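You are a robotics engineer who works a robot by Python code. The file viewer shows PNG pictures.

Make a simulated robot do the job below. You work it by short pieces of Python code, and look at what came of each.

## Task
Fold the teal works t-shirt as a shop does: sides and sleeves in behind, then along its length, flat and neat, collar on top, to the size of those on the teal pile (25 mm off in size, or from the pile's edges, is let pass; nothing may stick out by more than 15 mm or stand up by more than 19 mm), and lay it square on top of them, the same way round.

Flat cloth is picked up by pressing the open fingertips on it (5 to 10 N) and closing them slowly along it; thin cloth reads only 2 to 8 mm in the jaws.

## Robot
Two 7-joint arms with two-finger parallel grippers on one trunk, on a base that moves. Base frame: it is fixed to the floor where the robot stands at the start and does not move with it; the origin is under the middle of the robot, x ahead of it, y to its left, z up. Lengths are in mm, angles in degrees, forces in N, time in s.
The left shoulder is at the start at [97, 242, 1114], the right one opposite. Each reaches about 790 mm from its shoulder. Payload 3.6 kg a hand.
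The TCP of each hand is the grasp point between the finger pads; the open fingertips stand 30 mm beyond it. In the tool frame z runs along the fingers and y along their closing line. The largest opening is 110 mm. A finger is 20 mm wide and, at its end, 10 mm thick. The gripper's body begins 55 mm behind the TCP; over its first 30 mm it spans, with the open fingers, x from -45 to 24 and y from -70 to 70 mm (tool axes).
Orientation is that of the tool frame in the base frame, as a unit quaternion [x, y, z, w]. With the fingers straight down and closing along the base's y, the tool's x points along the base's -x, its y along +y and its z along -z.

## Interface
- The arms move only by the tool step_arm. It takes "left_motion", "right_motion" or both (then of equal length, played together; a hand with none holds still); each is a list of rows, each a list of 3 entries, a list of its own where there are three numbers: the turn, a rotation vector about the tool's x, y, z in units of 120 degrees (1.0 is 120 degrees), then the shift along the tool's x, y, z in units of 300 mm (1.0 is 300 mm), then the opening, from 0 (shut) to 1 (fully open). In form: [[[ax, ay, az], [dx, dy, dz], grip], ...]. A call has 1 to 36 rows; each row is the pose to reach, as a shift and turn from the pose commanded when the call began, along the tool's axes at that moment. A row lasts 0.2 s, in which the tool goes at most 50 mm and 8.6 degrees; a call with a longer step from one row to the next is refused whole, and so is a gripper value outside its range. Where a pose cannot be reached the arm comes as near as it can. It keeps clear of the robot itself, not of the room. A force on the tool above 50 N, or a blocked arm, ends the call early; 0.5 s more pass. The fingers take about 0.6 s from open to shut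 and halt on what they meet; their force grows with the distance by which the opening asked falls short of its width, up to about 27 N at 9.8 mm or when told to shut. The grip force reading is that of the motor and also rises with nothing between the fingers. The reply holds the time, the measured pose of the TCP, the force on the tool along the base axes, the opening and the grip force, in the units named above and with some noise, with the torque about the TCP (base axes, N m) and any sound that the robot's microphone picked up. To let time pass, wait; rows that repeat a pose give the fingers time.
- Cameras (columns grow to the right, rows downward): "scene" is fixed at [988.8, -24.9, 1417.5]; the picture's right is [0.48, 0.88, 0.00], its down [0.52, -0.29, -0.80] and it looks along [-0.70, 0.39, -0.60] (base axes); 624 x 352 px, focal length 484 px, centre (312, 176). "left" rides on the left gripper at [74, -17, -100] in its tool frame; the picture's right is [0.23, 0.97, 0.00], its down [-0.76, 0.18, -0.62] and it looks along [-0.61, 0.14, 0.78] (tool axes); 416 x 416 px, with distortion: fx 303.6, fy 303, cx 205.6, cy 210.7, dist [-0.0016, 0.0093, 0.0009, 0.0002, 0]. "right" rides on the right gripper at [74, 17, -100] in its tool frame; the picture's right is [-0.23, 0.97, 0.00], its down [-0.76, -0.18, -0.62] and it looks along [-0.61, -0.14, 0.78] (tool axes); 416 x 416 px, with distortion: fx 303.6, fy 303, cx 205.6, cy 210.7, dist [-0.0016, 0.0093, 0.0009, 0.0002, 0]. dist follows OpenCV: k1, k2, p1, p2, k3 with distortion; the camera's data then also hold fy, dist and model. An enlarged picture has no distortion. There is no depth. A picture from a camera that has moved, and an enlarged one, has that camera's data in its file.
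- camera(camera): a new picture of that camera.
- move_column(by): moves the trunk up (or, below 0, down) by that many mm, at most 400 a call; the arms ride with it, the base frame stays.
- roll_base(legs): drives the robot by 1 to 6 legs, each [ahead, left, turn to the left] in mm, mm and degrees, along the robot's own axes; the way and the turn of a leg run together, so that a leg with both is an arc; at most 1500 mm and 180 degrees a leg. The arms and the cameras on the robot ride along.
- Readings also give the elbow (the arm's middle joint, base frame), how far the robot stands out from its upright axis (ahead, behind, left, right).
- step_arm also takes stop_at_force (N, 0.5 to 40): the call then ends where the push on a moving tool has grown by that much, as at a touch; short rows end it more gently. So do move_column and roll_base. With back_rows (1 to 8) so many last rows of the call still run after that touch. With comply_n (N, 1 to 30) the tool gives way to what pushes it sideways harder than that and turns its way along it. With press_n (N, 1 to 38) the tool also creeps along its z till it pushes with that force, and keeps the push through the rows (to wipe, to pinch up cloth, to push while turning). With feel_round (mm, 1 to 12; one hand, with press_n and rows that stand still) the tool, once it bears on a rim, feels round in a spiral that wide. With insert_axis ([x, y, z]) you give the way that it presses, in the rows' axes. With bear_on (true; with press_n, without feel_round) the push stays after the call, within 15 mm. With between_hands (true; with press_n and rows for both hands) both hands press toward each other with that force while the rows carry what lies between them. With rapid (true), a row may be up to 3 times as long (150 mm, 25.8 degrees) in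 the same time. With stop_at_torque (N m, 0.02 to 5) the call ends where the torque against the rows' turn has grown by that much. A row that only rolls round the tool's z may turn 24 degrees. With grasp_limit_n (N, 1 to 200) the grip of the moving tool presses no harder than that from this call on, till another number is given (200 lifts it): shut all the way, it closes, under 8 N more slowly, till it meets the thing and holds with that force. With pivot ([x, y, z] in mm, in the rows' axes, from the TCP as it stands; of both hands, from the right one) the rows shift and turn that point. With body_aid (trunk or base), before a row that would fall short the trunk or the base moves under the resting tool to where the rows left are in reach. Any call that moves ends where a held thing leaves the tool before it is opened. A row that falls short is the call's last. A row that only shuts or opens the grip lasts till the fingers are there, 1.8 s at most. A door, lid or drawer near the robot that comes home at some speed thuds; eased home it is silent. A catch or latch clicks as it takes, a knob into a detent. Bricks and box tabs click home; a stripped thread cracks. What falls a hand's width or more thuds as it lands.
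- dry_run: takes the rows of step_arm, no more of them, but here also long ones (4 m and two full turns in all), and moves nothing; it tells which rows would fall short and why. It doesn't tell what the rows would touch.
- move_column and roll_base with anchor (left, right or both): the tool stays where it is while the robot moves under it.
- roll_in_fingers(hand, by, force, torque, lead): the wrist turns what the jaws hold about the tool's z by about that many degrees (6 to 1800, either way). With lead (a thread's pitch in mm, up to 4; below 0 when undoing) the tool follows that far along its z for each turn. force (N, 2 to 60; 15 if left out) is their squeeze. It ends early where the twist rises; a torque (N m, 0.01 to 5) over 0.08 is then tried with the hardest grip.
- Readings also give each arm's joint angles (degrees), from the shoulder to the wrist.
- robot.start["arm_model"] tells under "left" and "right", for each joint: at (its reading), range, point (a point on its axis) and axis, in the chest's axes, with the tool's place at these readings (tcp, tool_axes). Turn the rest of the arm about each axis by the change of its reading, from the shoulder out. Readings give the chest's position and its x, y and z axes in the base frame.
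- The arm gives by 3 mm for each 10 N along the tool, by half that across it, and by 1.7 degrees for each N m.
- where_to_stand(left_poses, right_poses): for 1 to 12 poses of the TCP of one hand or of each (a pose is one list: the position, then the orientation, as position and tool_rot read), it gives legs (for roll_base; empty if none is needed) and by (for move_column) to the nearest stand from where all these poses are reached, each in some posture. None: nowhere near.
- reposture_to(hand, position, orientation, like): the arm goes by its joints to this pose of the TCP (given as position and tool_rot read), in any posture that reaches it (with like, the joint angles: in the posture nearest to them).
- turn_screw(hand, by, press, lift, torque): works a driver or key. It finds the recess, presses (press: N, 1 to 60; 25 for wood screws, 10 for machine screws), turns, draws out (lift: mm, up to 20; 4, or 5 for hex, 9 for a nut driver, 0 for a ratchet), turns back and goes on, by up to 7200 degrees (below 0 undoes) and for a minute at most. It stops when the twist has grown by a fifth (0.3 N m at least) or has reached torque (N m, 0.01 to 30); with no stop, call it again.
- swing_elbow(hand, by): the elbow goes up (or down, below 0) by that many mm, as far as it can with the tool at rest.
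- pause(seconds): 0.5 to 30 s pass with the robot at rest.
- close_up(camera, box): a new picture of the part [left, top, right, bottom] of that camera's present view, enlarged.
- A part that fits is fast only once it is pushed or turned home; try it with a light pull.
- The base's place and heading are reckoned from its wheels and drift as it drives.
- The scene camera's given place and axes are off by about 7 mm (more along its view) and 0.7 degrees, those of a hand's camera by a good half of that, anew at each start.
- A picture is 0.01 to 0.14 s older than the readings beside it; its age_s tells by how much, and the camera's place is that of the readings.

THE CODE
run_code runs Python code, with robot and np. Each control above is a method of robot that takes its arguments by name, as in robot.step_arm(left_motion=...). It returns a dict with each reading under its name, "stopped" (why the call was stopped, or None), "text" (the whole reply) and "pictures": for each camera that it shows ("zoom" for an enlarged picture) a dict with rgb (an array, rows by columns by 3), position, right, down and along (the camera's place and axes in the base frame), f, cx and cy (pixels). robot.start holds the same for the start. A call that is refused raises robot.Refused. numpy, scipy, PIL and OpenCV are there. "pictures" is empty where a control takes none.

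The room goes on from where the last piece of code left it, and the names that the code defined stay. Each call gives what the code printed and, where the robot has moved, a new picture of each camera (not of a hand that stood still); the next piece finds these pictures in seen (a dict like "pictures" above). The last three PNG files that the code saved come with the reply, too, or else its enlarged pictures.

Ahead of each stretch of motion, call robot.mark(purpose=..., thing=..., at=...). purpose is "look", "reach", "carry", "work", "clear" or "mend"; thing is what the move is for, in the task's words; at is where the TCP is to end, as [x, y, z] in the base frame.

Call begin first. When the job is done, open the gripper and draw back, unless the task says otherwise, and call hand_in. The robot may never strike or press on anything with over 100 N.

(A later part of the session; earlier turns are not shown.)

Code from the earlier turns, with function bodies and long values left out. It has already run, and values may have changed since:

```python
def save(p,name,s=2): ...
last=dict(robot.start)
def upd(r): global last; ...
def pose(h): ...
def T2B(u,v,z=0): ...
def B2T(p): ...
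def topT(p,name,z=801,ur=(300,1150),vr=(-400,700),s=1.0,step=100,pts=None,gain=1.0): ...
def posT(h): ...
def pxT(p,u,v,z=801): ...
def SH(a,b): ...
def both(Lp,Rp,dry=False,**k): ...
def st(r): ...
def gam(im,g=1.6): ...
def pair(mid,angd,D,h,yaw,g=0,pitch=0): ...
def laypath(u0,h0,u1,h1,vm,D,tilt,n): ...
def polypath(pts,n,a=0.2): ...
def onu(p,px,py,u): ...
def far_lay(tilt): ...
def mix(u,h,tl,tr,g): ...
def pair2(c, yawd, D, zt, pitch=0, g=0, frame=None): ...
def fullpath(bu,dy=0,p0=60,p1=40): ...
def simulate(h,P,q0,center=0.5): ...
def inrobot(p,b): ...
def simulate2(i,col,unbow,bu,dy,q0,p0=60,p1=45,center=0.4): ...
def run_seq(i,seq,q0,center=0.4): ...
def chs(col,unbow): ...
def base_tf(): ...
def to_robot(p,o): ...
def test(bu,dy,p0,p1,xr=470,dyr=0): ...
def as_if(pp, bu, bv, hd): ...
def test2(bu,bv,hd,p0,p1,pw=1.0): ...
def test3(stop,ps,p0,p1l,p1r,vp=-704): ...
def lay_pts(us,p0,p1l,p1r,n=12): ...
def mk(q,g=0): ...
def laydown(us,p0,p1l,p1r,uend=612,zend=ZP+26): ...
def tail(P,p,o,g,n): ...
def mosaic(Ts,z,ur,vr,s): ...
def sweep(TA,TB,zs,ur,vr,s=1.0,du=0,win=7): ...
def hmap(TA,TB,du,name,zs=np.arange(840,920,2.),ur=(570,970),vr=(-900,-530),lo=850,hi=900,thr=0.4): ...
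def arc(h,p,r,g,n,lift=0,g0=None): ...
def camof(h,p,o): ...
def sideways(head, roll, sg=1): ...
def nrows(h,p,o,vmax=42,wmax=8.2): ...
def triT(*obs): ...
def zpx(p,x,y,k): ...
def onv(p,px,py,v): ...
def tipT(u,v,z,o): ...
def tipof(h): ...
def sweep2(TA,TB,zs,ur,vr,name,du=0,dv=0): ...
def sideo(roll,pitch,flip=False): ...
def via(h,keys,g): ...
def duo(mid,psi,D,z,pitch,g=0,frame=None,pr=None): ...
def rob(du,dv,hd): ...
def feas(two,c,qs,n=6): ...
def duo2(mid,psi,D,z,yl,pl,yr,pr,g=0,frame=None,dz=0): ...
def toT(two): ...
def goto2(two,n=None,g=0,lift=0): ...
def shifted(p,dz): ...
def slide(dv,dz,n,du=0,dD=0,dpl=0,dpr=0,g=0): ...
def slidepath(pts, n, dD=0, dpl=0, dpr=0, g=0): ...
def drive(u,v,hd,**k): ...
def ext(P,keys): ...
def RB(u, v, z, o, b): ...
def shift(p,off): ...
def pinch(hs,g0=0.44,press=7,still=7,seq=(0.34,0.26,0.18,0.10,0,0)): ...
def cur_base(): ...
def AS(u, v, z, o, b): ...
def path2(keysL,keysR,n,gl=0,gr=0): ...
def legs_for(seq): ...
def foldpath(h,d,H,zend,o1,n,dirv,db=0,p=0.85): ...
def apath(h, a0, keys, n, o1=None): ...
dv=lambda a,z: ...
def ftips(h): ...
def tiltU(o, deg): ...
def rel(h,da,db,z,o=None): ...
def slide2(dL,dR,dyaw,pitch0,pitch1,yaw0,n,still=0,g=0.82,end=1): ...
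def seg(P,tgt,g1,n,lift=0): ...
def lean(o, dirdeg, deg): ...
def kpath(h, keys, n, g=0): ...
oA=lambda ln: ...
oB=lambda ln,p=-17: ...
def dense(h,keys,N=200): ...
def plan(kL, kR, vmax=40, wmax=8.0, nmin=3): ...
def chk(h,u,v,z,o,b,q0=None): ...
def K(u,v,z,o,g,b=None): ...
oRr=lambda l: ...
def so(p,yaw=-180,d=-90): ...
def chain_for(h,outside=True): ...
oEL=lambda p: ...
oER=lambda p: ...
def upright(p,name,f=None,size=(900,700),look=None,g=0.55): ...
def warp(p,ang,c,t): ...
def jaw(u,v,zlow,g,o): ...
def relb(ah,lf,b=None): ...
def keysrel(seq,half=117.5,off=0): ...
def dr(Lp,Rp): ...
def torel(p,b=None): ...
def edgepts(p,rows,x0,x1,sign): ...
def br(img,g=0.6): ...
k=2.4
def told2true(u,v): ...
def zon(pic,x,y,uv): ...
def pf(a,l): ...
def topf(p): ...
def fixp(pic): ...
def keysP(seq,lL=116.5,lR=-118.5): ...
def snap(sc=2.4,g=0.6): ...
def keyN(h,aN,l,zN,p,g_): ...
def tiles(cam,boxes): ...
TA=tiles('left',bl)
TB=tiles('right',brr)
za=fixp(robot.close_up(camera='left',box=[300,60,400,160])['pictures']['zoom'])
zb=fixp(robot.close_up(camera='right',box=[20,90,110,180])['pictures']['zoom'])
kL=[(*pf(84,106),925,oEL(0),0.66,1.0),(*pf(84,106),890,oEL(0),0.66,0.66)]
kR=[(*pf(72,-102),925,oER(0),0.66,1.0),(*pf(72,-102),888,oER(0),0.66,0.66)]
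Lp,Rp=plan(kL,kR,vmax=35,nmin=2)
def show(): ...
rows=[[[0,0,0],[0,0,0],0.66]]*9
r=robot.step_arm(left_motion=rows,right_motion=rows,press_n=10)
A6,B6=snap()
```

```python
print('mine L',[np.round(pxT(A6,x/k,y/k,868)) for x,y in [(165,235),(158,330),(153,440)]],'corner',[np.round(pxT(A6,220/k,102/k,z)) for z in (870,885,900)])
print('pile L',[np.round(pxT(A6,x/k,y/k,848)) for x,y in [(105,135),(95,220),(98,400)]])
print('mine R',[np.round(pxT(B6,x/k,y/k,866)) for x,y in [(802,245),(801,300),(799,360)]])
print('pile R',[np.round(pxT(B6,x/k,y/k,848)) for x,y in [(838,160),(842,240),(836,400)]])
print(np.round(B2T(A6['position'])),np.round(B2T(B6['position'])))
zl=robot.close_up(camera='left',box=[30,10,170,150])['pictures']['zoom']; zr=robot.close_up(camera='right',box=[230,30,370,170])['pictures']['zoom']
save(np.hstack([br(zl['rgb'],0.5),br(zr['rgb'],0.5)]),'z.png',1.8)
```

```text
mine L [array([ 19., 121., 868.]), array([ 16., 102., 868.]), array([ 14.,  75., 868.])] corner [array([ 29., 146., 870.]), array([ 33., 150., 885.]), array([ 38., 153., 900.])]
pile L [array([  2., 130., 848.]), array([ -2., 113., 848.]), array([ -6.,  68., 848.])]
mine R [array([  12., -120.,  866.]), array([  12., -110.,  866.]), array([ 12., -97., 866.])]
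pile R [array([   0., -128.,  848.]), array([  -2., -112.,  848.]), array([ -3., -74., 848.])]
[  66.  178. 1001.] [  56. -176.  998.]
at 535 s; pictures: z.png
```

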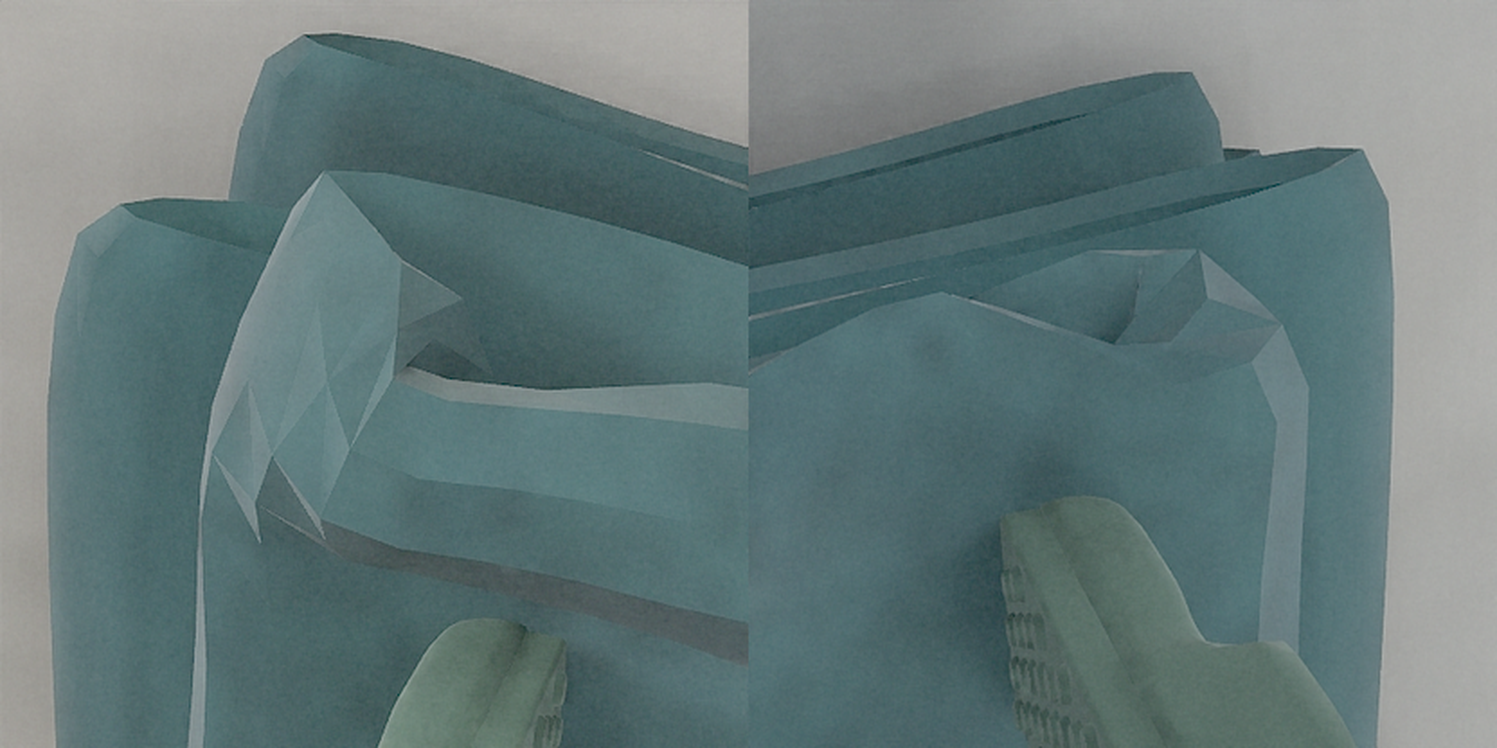

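```python
robot.mark(purpose='work',thing='square the folded t-shirt on the pile',at=[float(x) for x in np.round(T2B(*pf(72,105),901))])
def slideP(h,da,dl,n,g_,still0=2,still1=1):
    p0,o0=pose(h)[0],pose(h)[1]
    d=np.array(T2B(*pf(da,dl),0))-np.array(T2B(*pf(0,0),0))
    return [(p0,o0,g_)]*still0+[(p0+d*(i+1)/n,o0,g_) for i in range(n)]+[(p0+d,o0,g_)]*still1
Lp=slideP('left',-13,-1,5,0.66); Rp=slideP('right',-7,-1,5,0.66)
r=both(Lp,Rp,press_n=10)
show()
A7,B7=snap()
```

```text
None tips [ 73.5 103.5 869.9] [  68.  -103.   866.6] F [4.3, 0.5, 10.6] [4.7, 2.1, 9.6] M [0.07, -0.09, 0.03] [0.03, 0.01, 0.0]
tips [ 73.5 103.5 869.9] [  68.  -103.   866.6]
at 538 s; pictures: scene, right, left, l.png, r.png
```

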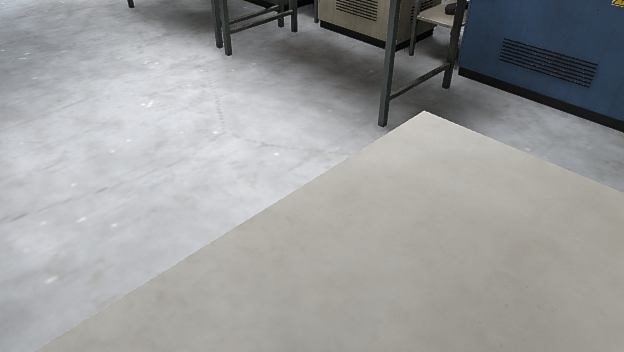

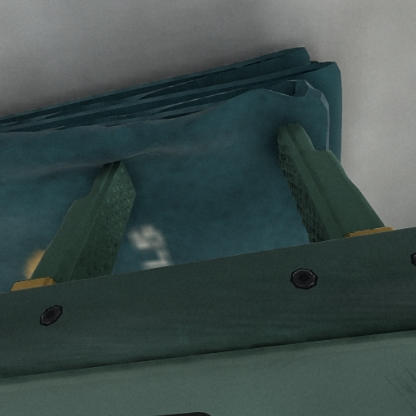

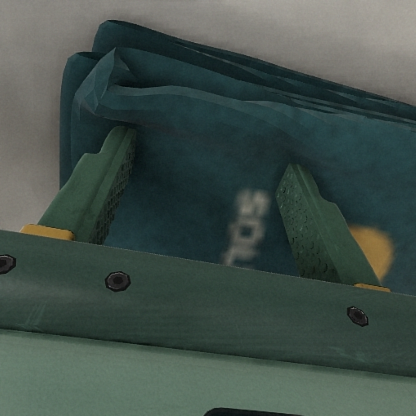

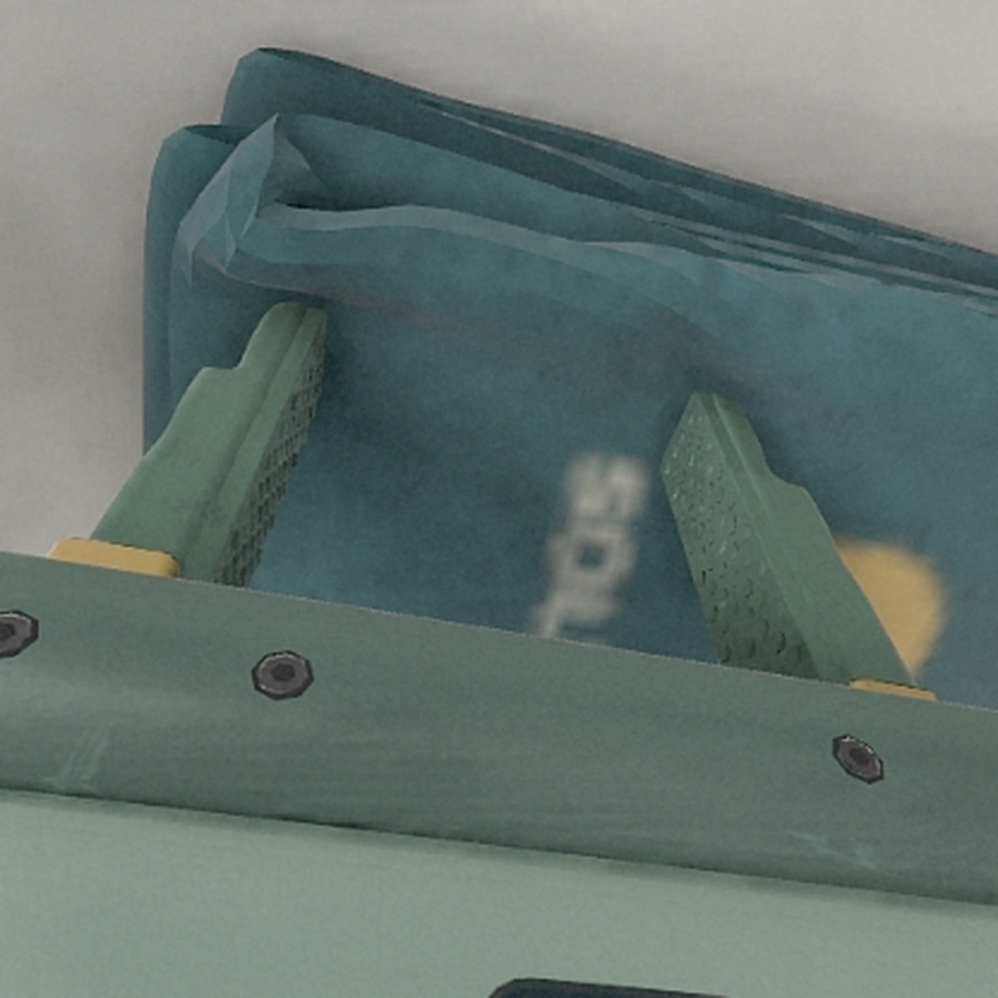

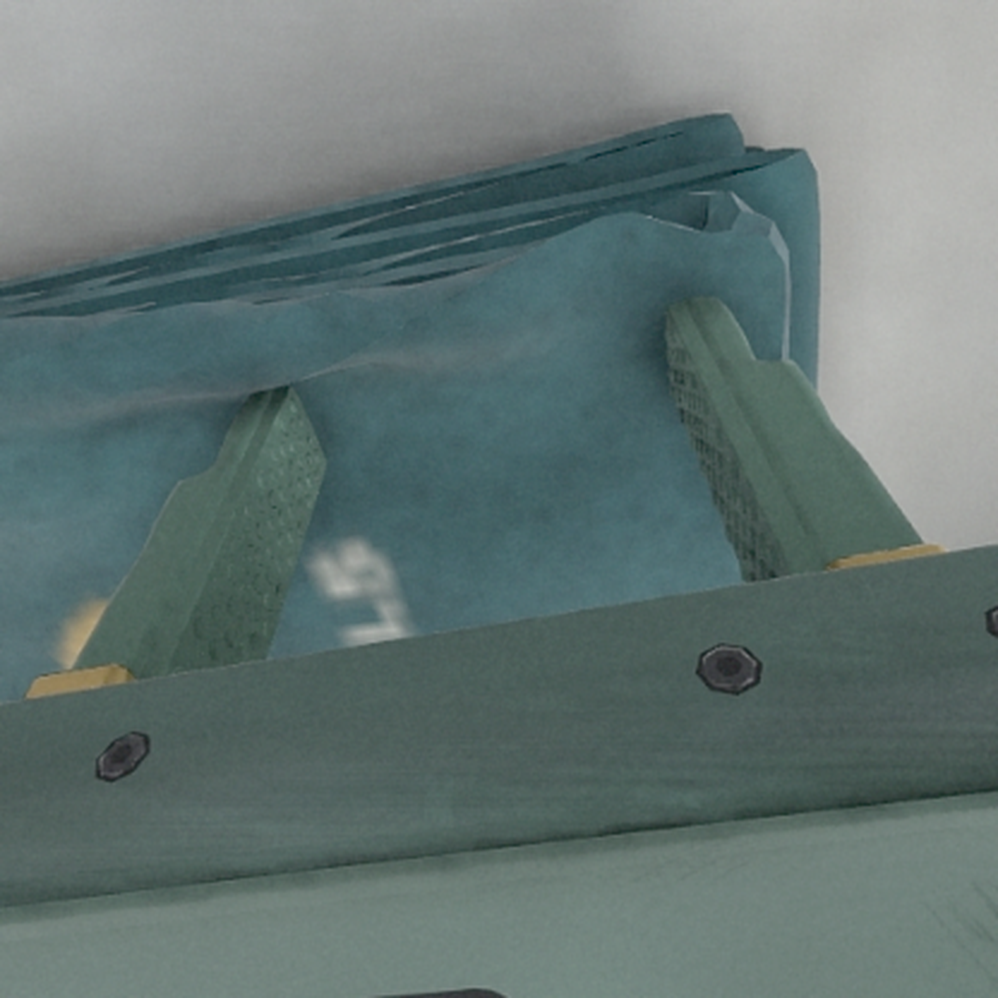

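```python
robot.mark(purpose='clear',thing='folded teal works t-shirt',at=[float(x) for x in np.round(T2B(*pf(70,112),1115))])
kL=[(*pf(73.5,103.5),885,oEL(0),0.66,0.66),(*pf(73.5,104),925,oEL(0),0.66,0.66),(*pf(78,112),1085,oEL(12),1.0,0.66)]
kR=[(*pf(68,-103),882,oER(0),0.66,0.66),(*pf(68,-103),925,oER(0),0.66,0.66),(*pf(78,-112),1085,oER(12),1.0,0.66)]
Lp,Rp=plan(kL,kR,vmax=35,nmin=2); dr(Lp,Rp)
r=both(Lp,Rp); show()
A8,B8=snap()
bl8=[[x,y,x+135,y+135] for x in (65,160,255) for y in (0,115)]
br8=[[x,y,x+135,y+135] for x in (20,110,200) for y in (0,115)]
TA8=tiles('left',bl8); TB8=tiles('right',br8)
H8=hmap(TA8,TB8,7,'h.png',zs=np.arange(850,920,1.0),ur=(-20,380),vr=(-170,170),lo=865,hi=905)
```

```text
every row is in reach
None tips [  77.4  111.9 1081.2] [  77.5 -111.6 1080.5] F [-0.1, -0.3, 0.3] [0.3, 0.0, -0.1] M [0.06, 0.0, 0.02] [0.0, 0.03, 0.0]
tips [  77.4  111.9 1081.2] [  77.5 -111.6 1080.5]
at 540 s; pictures: scene, right, left, l.png, r.png, h.png
```

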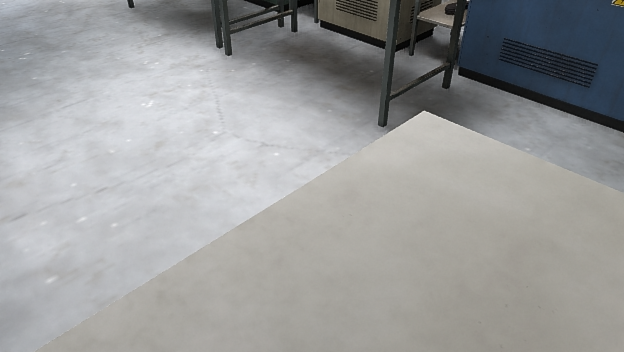

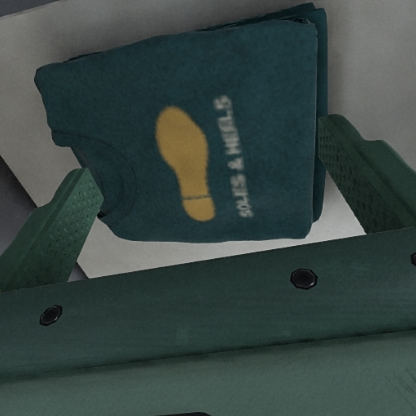

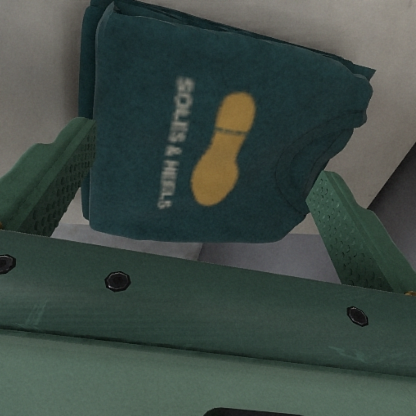

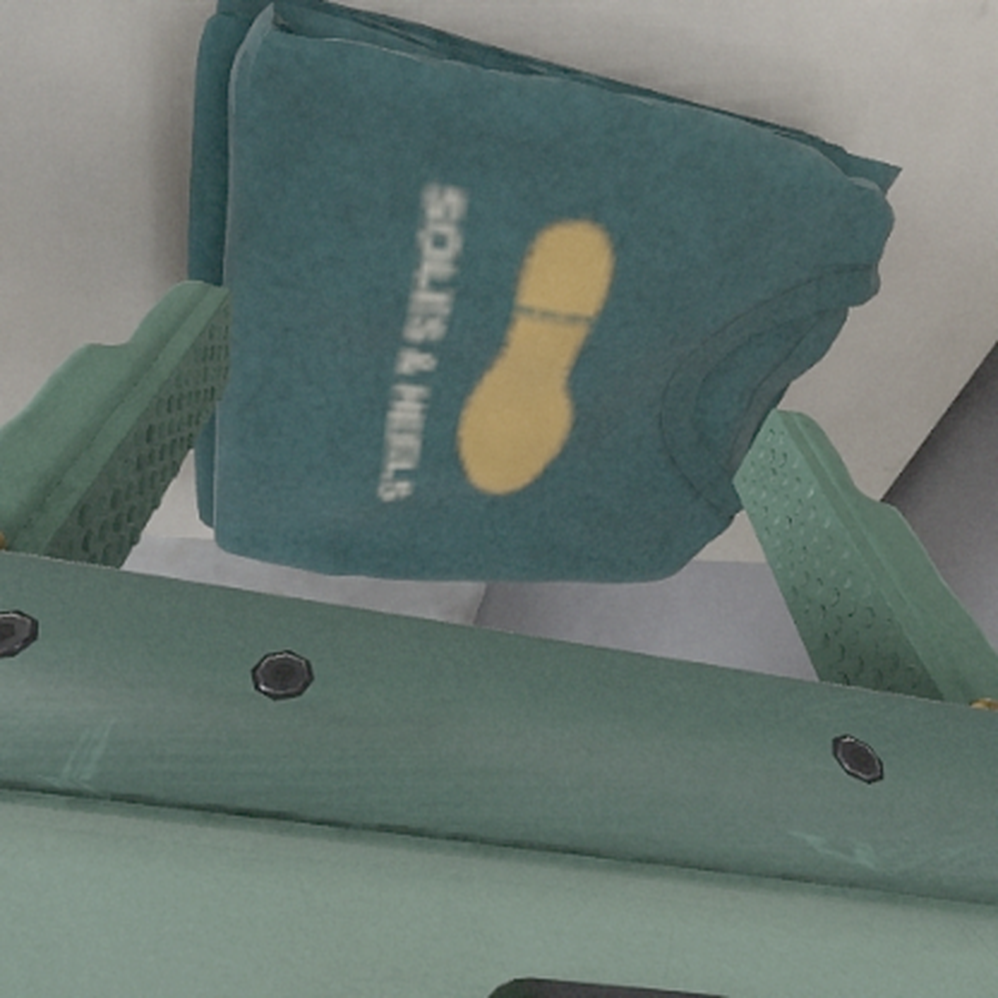

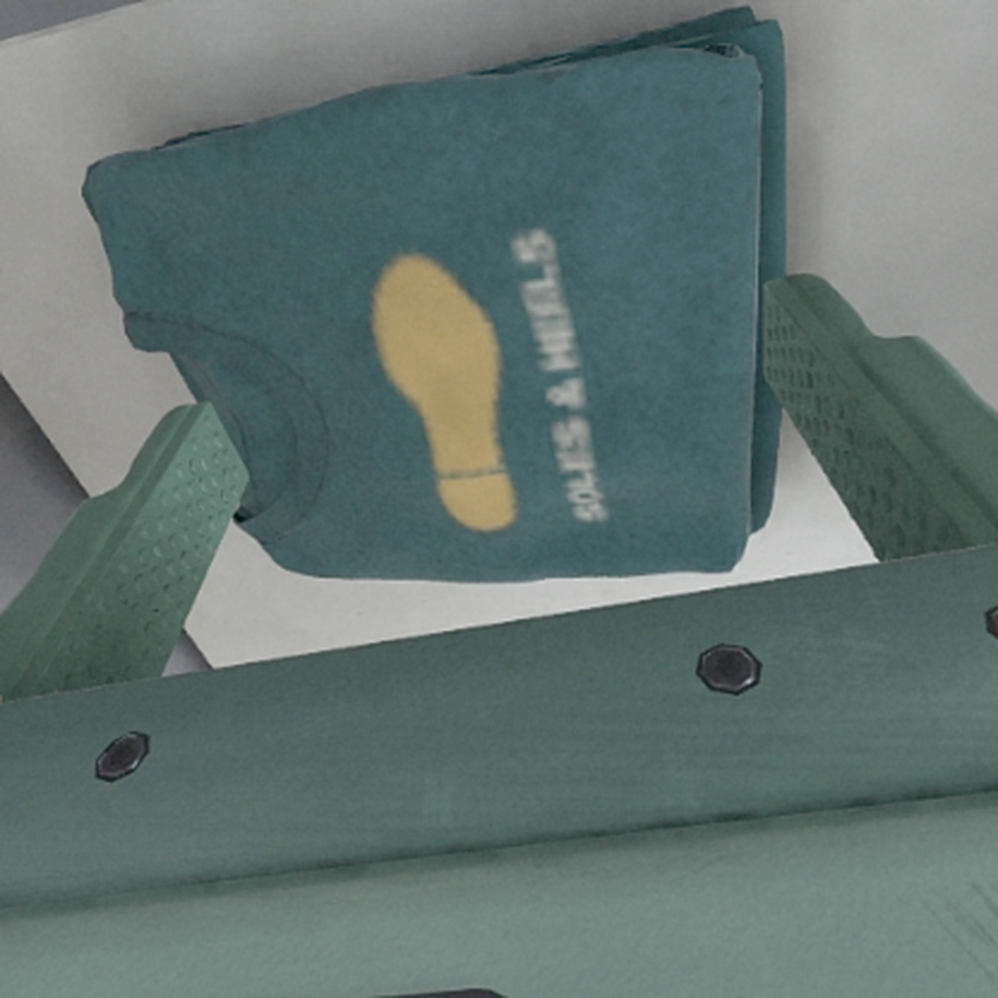

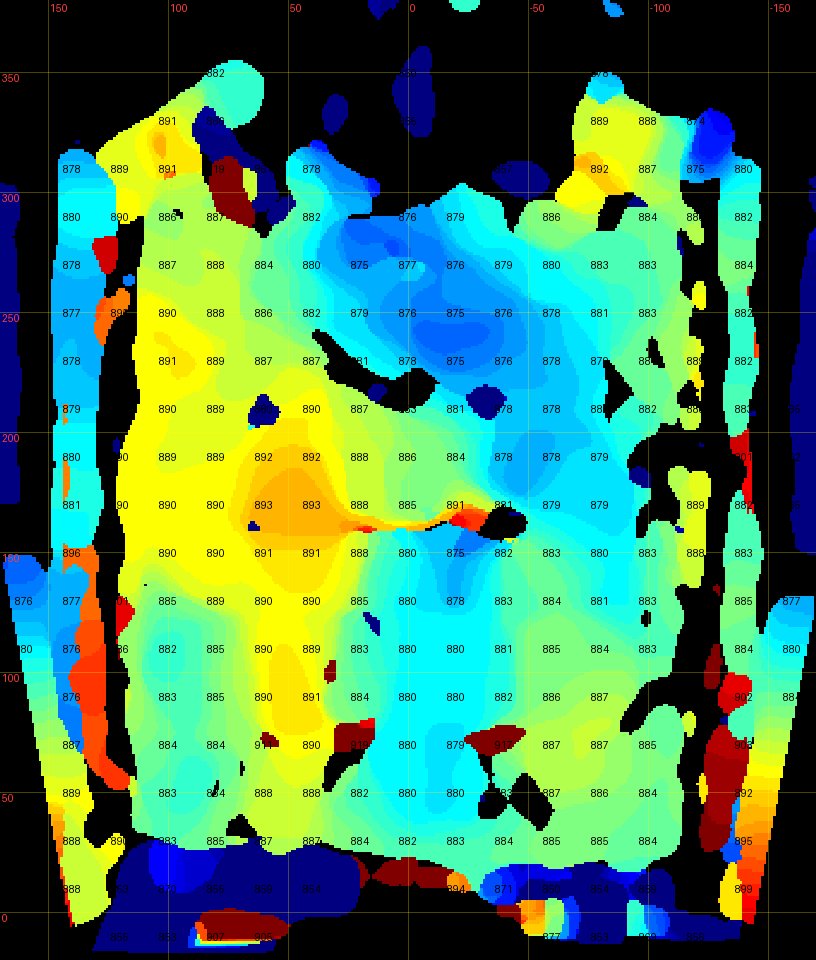

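```python
topT(A8,'a.png',878,(-40,400),(-190,190),s=2.2,step=25,gain=2)
topT(B8,'b.png',878,(-40,400),(-190,190),s=2.2,step=25,gain=2)
za=[fixp(robot.close_up(camera='left',box=b)['pictures']['zoom']) for b in ([70,0,180,110],[170,0,280,110],[270,20,380,130])]
zb=[fixp(robot.close_up(camera='right',box=b)['pictures']['zoom']) for b in ([25,10,135,120],[125,0,235,110],[225,0,335,110])]
save(np.vstack([np.hstack([br(z_['rgb'][:260],0.5) for z_ in za]),np.hstack([br(z_['rgb'][:300],0.5) for z_ in zb])]),'z.png',1.3)
```

```text
at 540 s; pictures: a.png, b.png, z.png
```

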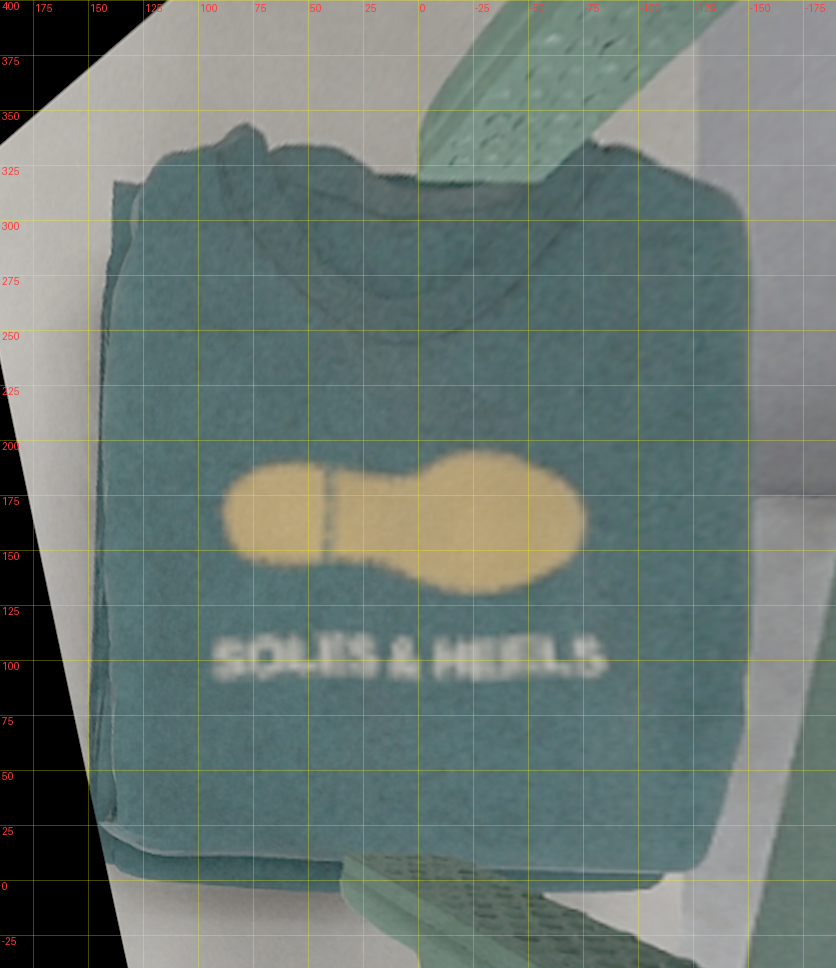

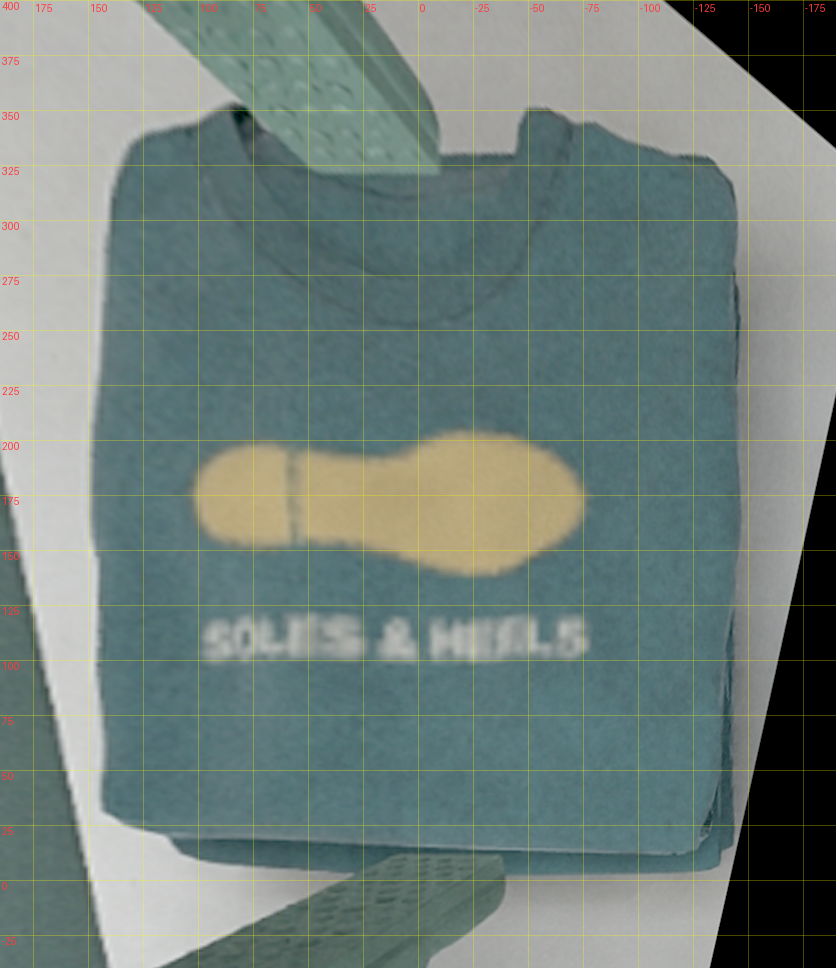

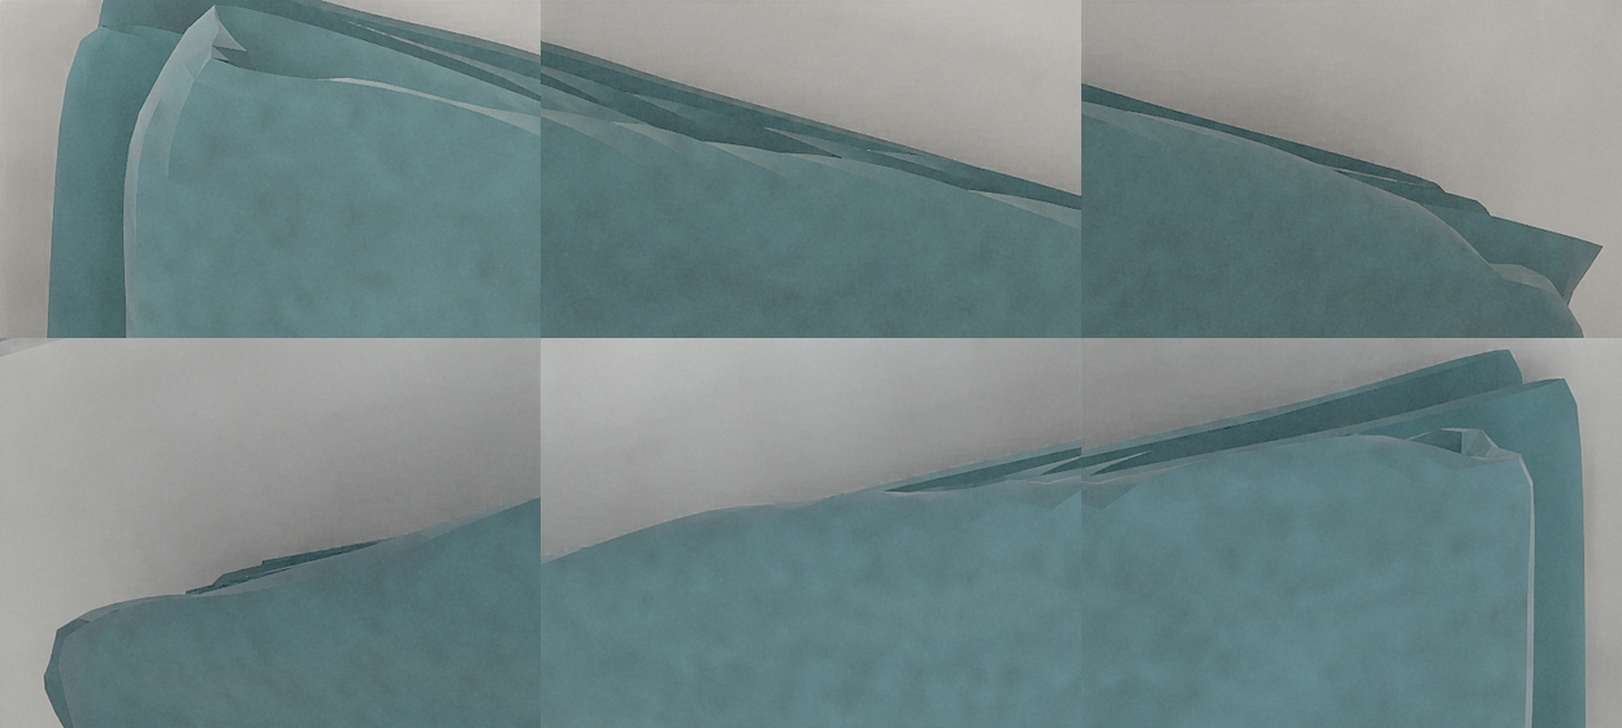

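```python
kL=[(*pf(130,52),915,oEL(0),0.66,1.0),(*pf(130,52),880,oEL(0),0.66,0.66)]
kR=[(*pf(130,-125),915,oER(0),0.66,1.0),(*pf(130,-125),876,oER(0),0.66,0.66)]
kL3=[(*pf(130,52),910,oEL(0),0.66,0.66),(*pf(246,103),910,oEL(0),1.0,0.66),(*pf(246,103),862,oEL(0),1.0,1.0)]
kR3=[(*pf(130,-125),910,oER(0),0.66,0.66),(*pf(246,-92),910,oER(0),1.0,0.66),(*pf(246,-92),862,oER(0),1.0,1.0)]
a_,b_=plan(kL+kL3,kR+kR3,vmax=40,nmin=1); dr(a_,b_)
Lp,Rp=plan(kL,kR,vmax=35,nmin=2)
robot.mark(purpose='work',thing='pat the folded t-shirt flat',at=[float(x) for x in np.round(T2B(*pf(130,52),902))])
r=both(Lp,Rp); show()
rows=[[[0,0,0],[0,0,0],0.66]]*7
r=robot.step_arm(left_motion=rows,right_motion=rows,press_n=11); upd(r); show()
A9,B9=snap()
```

```text
every row is in reach
None tips [130.6  52.9 880.9] [ 130.5 -125.9  875.5] F [-0.3, -0.4, 0.9] [0.2, 0.2, 0.3] M [0.06, -0.06, 0.0] [-0.03, 0.04, 0.0]
None tips [130.7  52.8 871.3] [ 129.7 -125.5  865.1] F [-0.7, -0.6, 9.8] [0.4, -0.3, 9.5] M [0.09, 0.01, 0.02] [0.04, 0.06, -0.03]
tips [130.7  52.8 871.3] [ 129.7 -125.5  865.1]
at 544 s; pictures: scene, right, left, l.png, r.png
```

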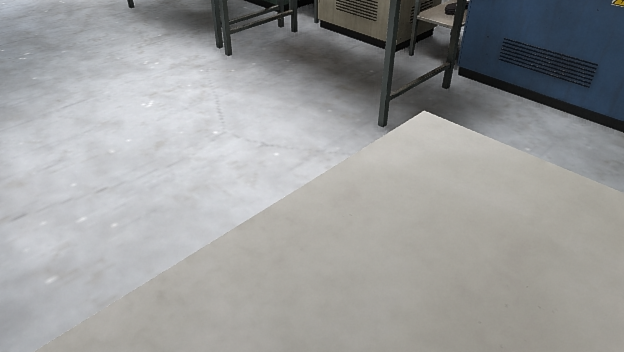

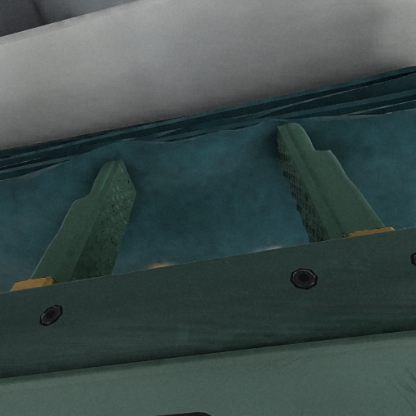

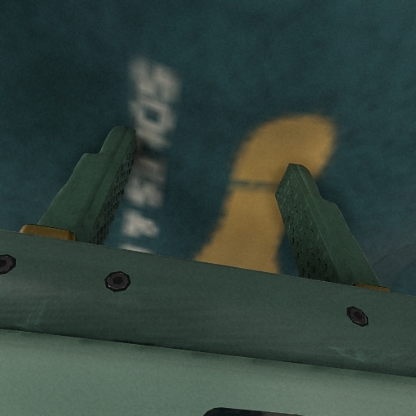

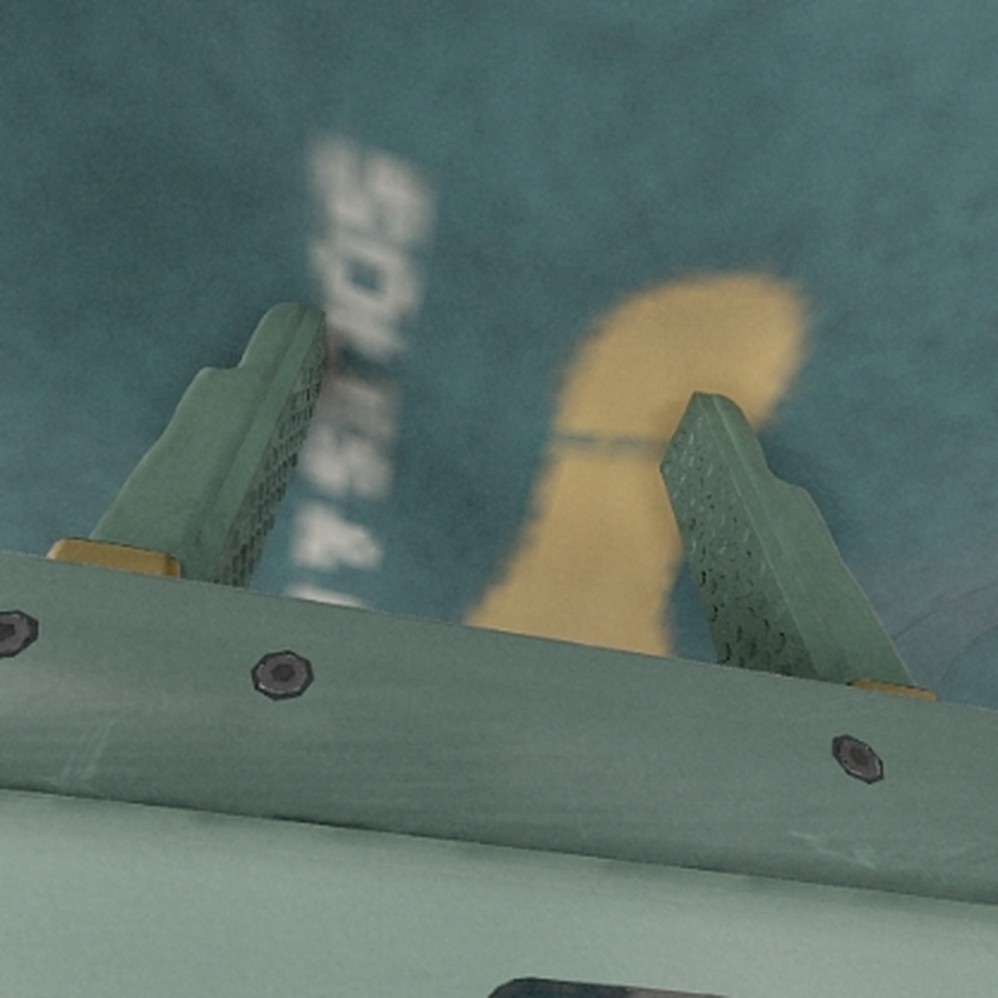

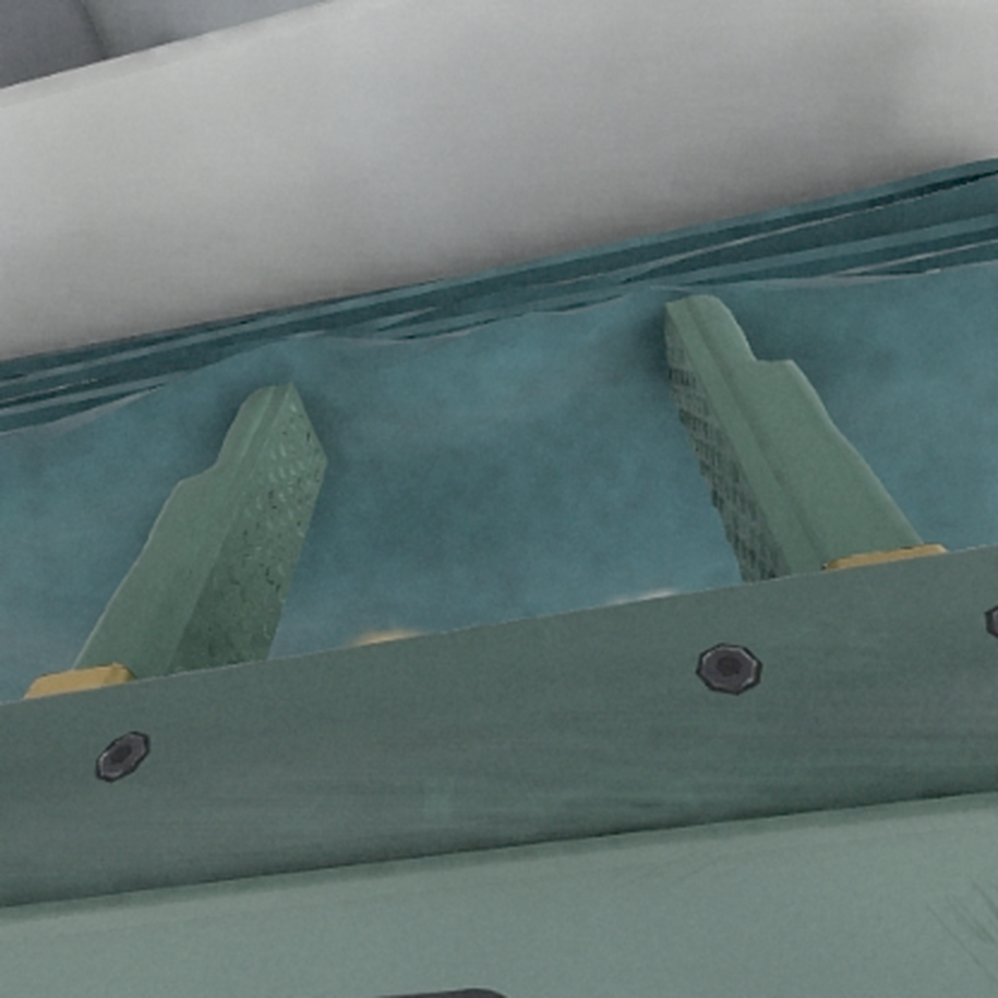

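```python
robot.mark(purpose='work',thing='pat the shoulders of the folded t-shirt flat',at=[float(x) for x in np.round(T2B(*pf(246,103),902))])
kL=[(*pf(130.7,52.8),905,oEL(0),0.66,0.66),(*pf(190,80),916,oEL(0),0.9,0.66),(*pf(246,103),905,oEL(0),1.0,0.9),(*pf(246,103),879,oEL(0),1.0,1.0)]
kR=[(*pf(129.7,-125.5),902,oER(0),0.66,0.66),(*pf(190,-108),916,oER(0),0.9,0.66),(*pf(246,-92),905,oER(0),1.0,0.9),(*pf(246,-92),875,oER(0),1.0,1.0)]
Lp,Rp=plan(kL,kR,vmax=30,nmin=2); dr(Lp,Rp)
r=both(Lp,Rp); show()
rows=[[[0,0,0],[0,0,0],1.0]]*7
r=robot.step_arm(left_motion=rows,right_motion=rows,press_n=11); upd(r); show()
A10,B10=snap()
```

```text
every row is in reach
None tips [245.9 103.1 875.7] [246.1 -92.8 870.3] F [0.0, -0.7, 1.9] [0.5, -0.1, 1.4] M [0.07, 0.08, 0.02] [-0.03, 0.04, 0.02]
None tips [244.4 103.3 869.8] [246.4 -92.9 867. ] F [3.3, 0.2, 9.8] [-1.0, -1.5, 11.3] M [-0.07, 0.21, 0.04] [-0.06, -0.05, 0.01]
tips [244.4 103.3 869.8] [246.4 -92.9 867. ]
at 549 s; pictures: scene, right, left, l.png, r.png
```

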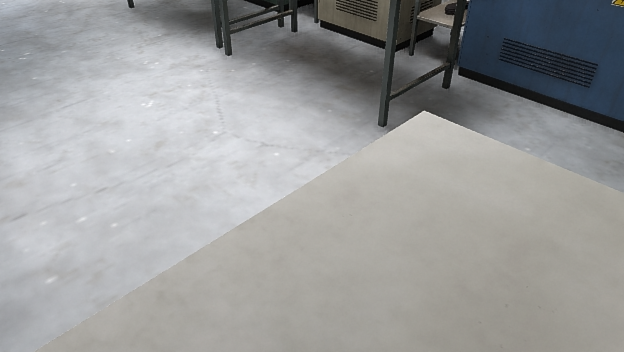

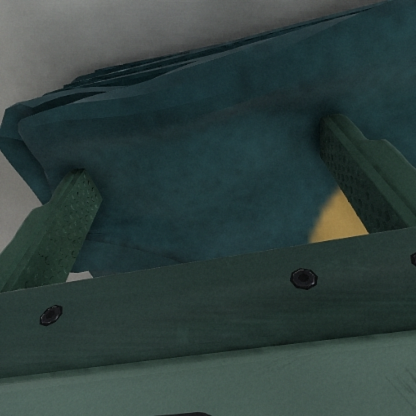

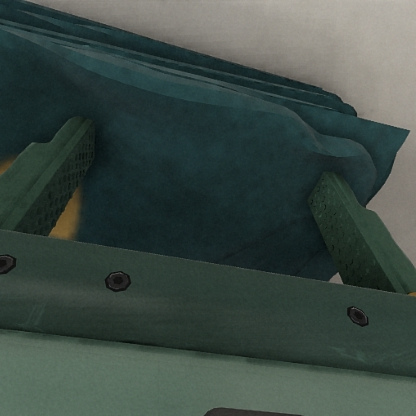

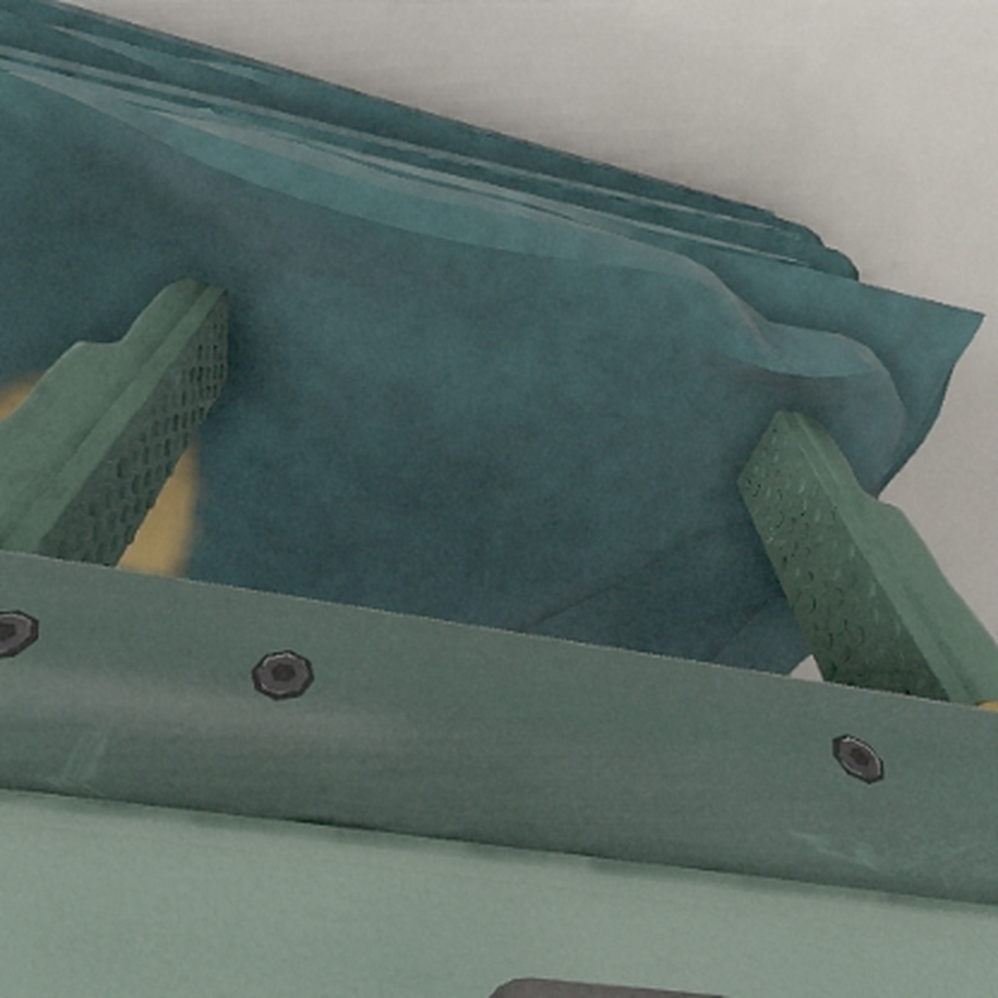

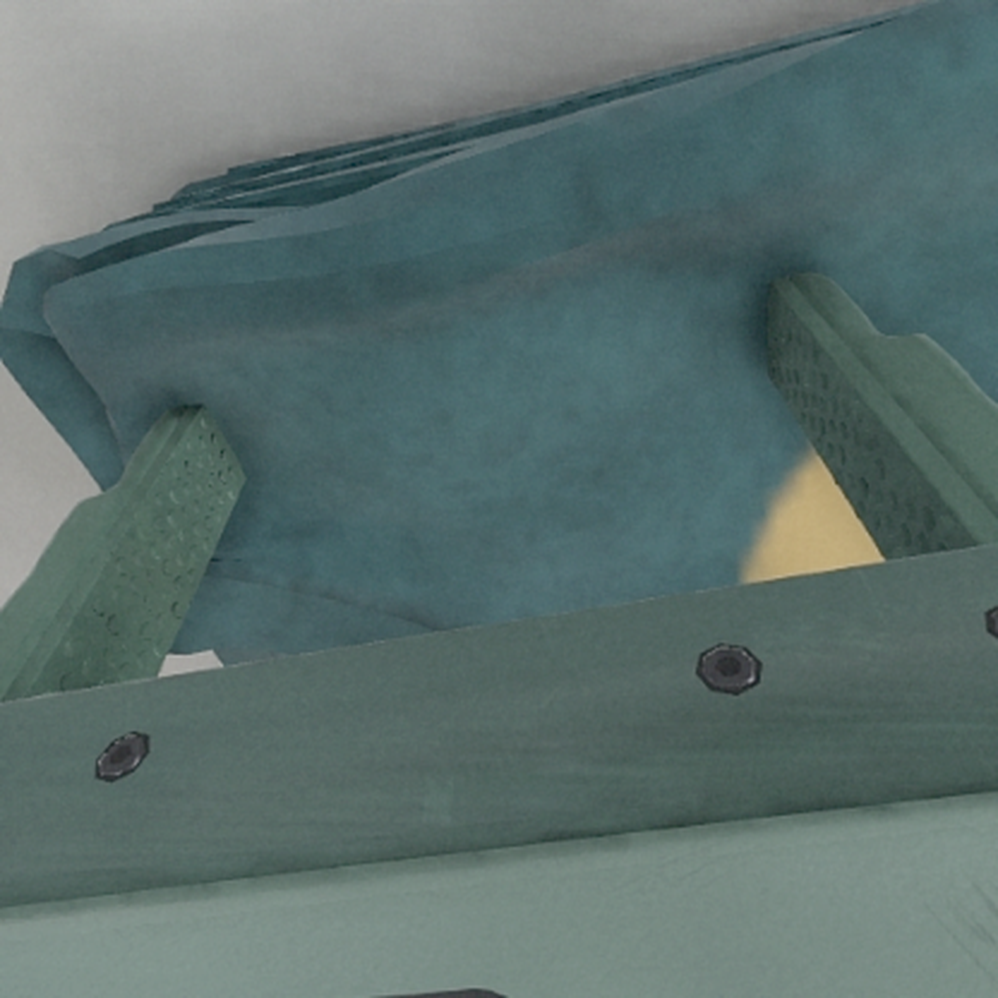

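```python
robot.mark(purpose='clear',thing='folded teal works t-shirt',at=[float(x) for x in np.round(T2B(*pf(62,118),1185))])
kL=[(*pf(244.4,103.3),884,oEL(0),1.0,1.0),(*pf(242,104),925,oEL(0),1.0,1.0),(*pf(68,118),1155,oEL(14),1.0,1.0)]
kR=[(*pf(246.4,-92.9),881,oER(0),1.0,1.0),(*pf(243,-94),925,oER(0),1.0,1.0),(*pf(68,-118),1155,oER(14),1.0,1.0)]
Lp,Rp=plan(kL,kR,vmax=38,nmin=2); dr(Lp,Rp)
r=both(Lp,Rp); show()
A11,B11=snap()
bl11=[[x,y,x+115,y+115] for x in (80,155,230) for y in (10,100)]+[[80,130,195,245],[190,130,305,245]]
br11=[[x,y,x+115,y+115] for x in (55,130,205) for y in (10,100)]+[[100,130,215,245],[205,130,320,245]]
TA11=tiles('left',bl11); TB11=tiles('right',br11)
H11=hmap(TA11,TB11,8,'h.png',zs=np.arange(850,920,1.0),ur=(-20,380),vr=(-170,170),lo=865,hi=905)
```

```text
every row is in reach
None tips [  67.4  117.8 1149.4] [  68.2 -117.4 1150.7] F [0.3, -0.7, 0.1] [0.3, -0.1, -0.2] M [0.1, 0.05, 0.04] [0.0, 0.03, 0.01]
tips [  67.4  117.8 1149.4] [  68.2 -117.4 1150.7]
at 552 s; pictures: scene, right, left, l.png, r.png, h.png
```

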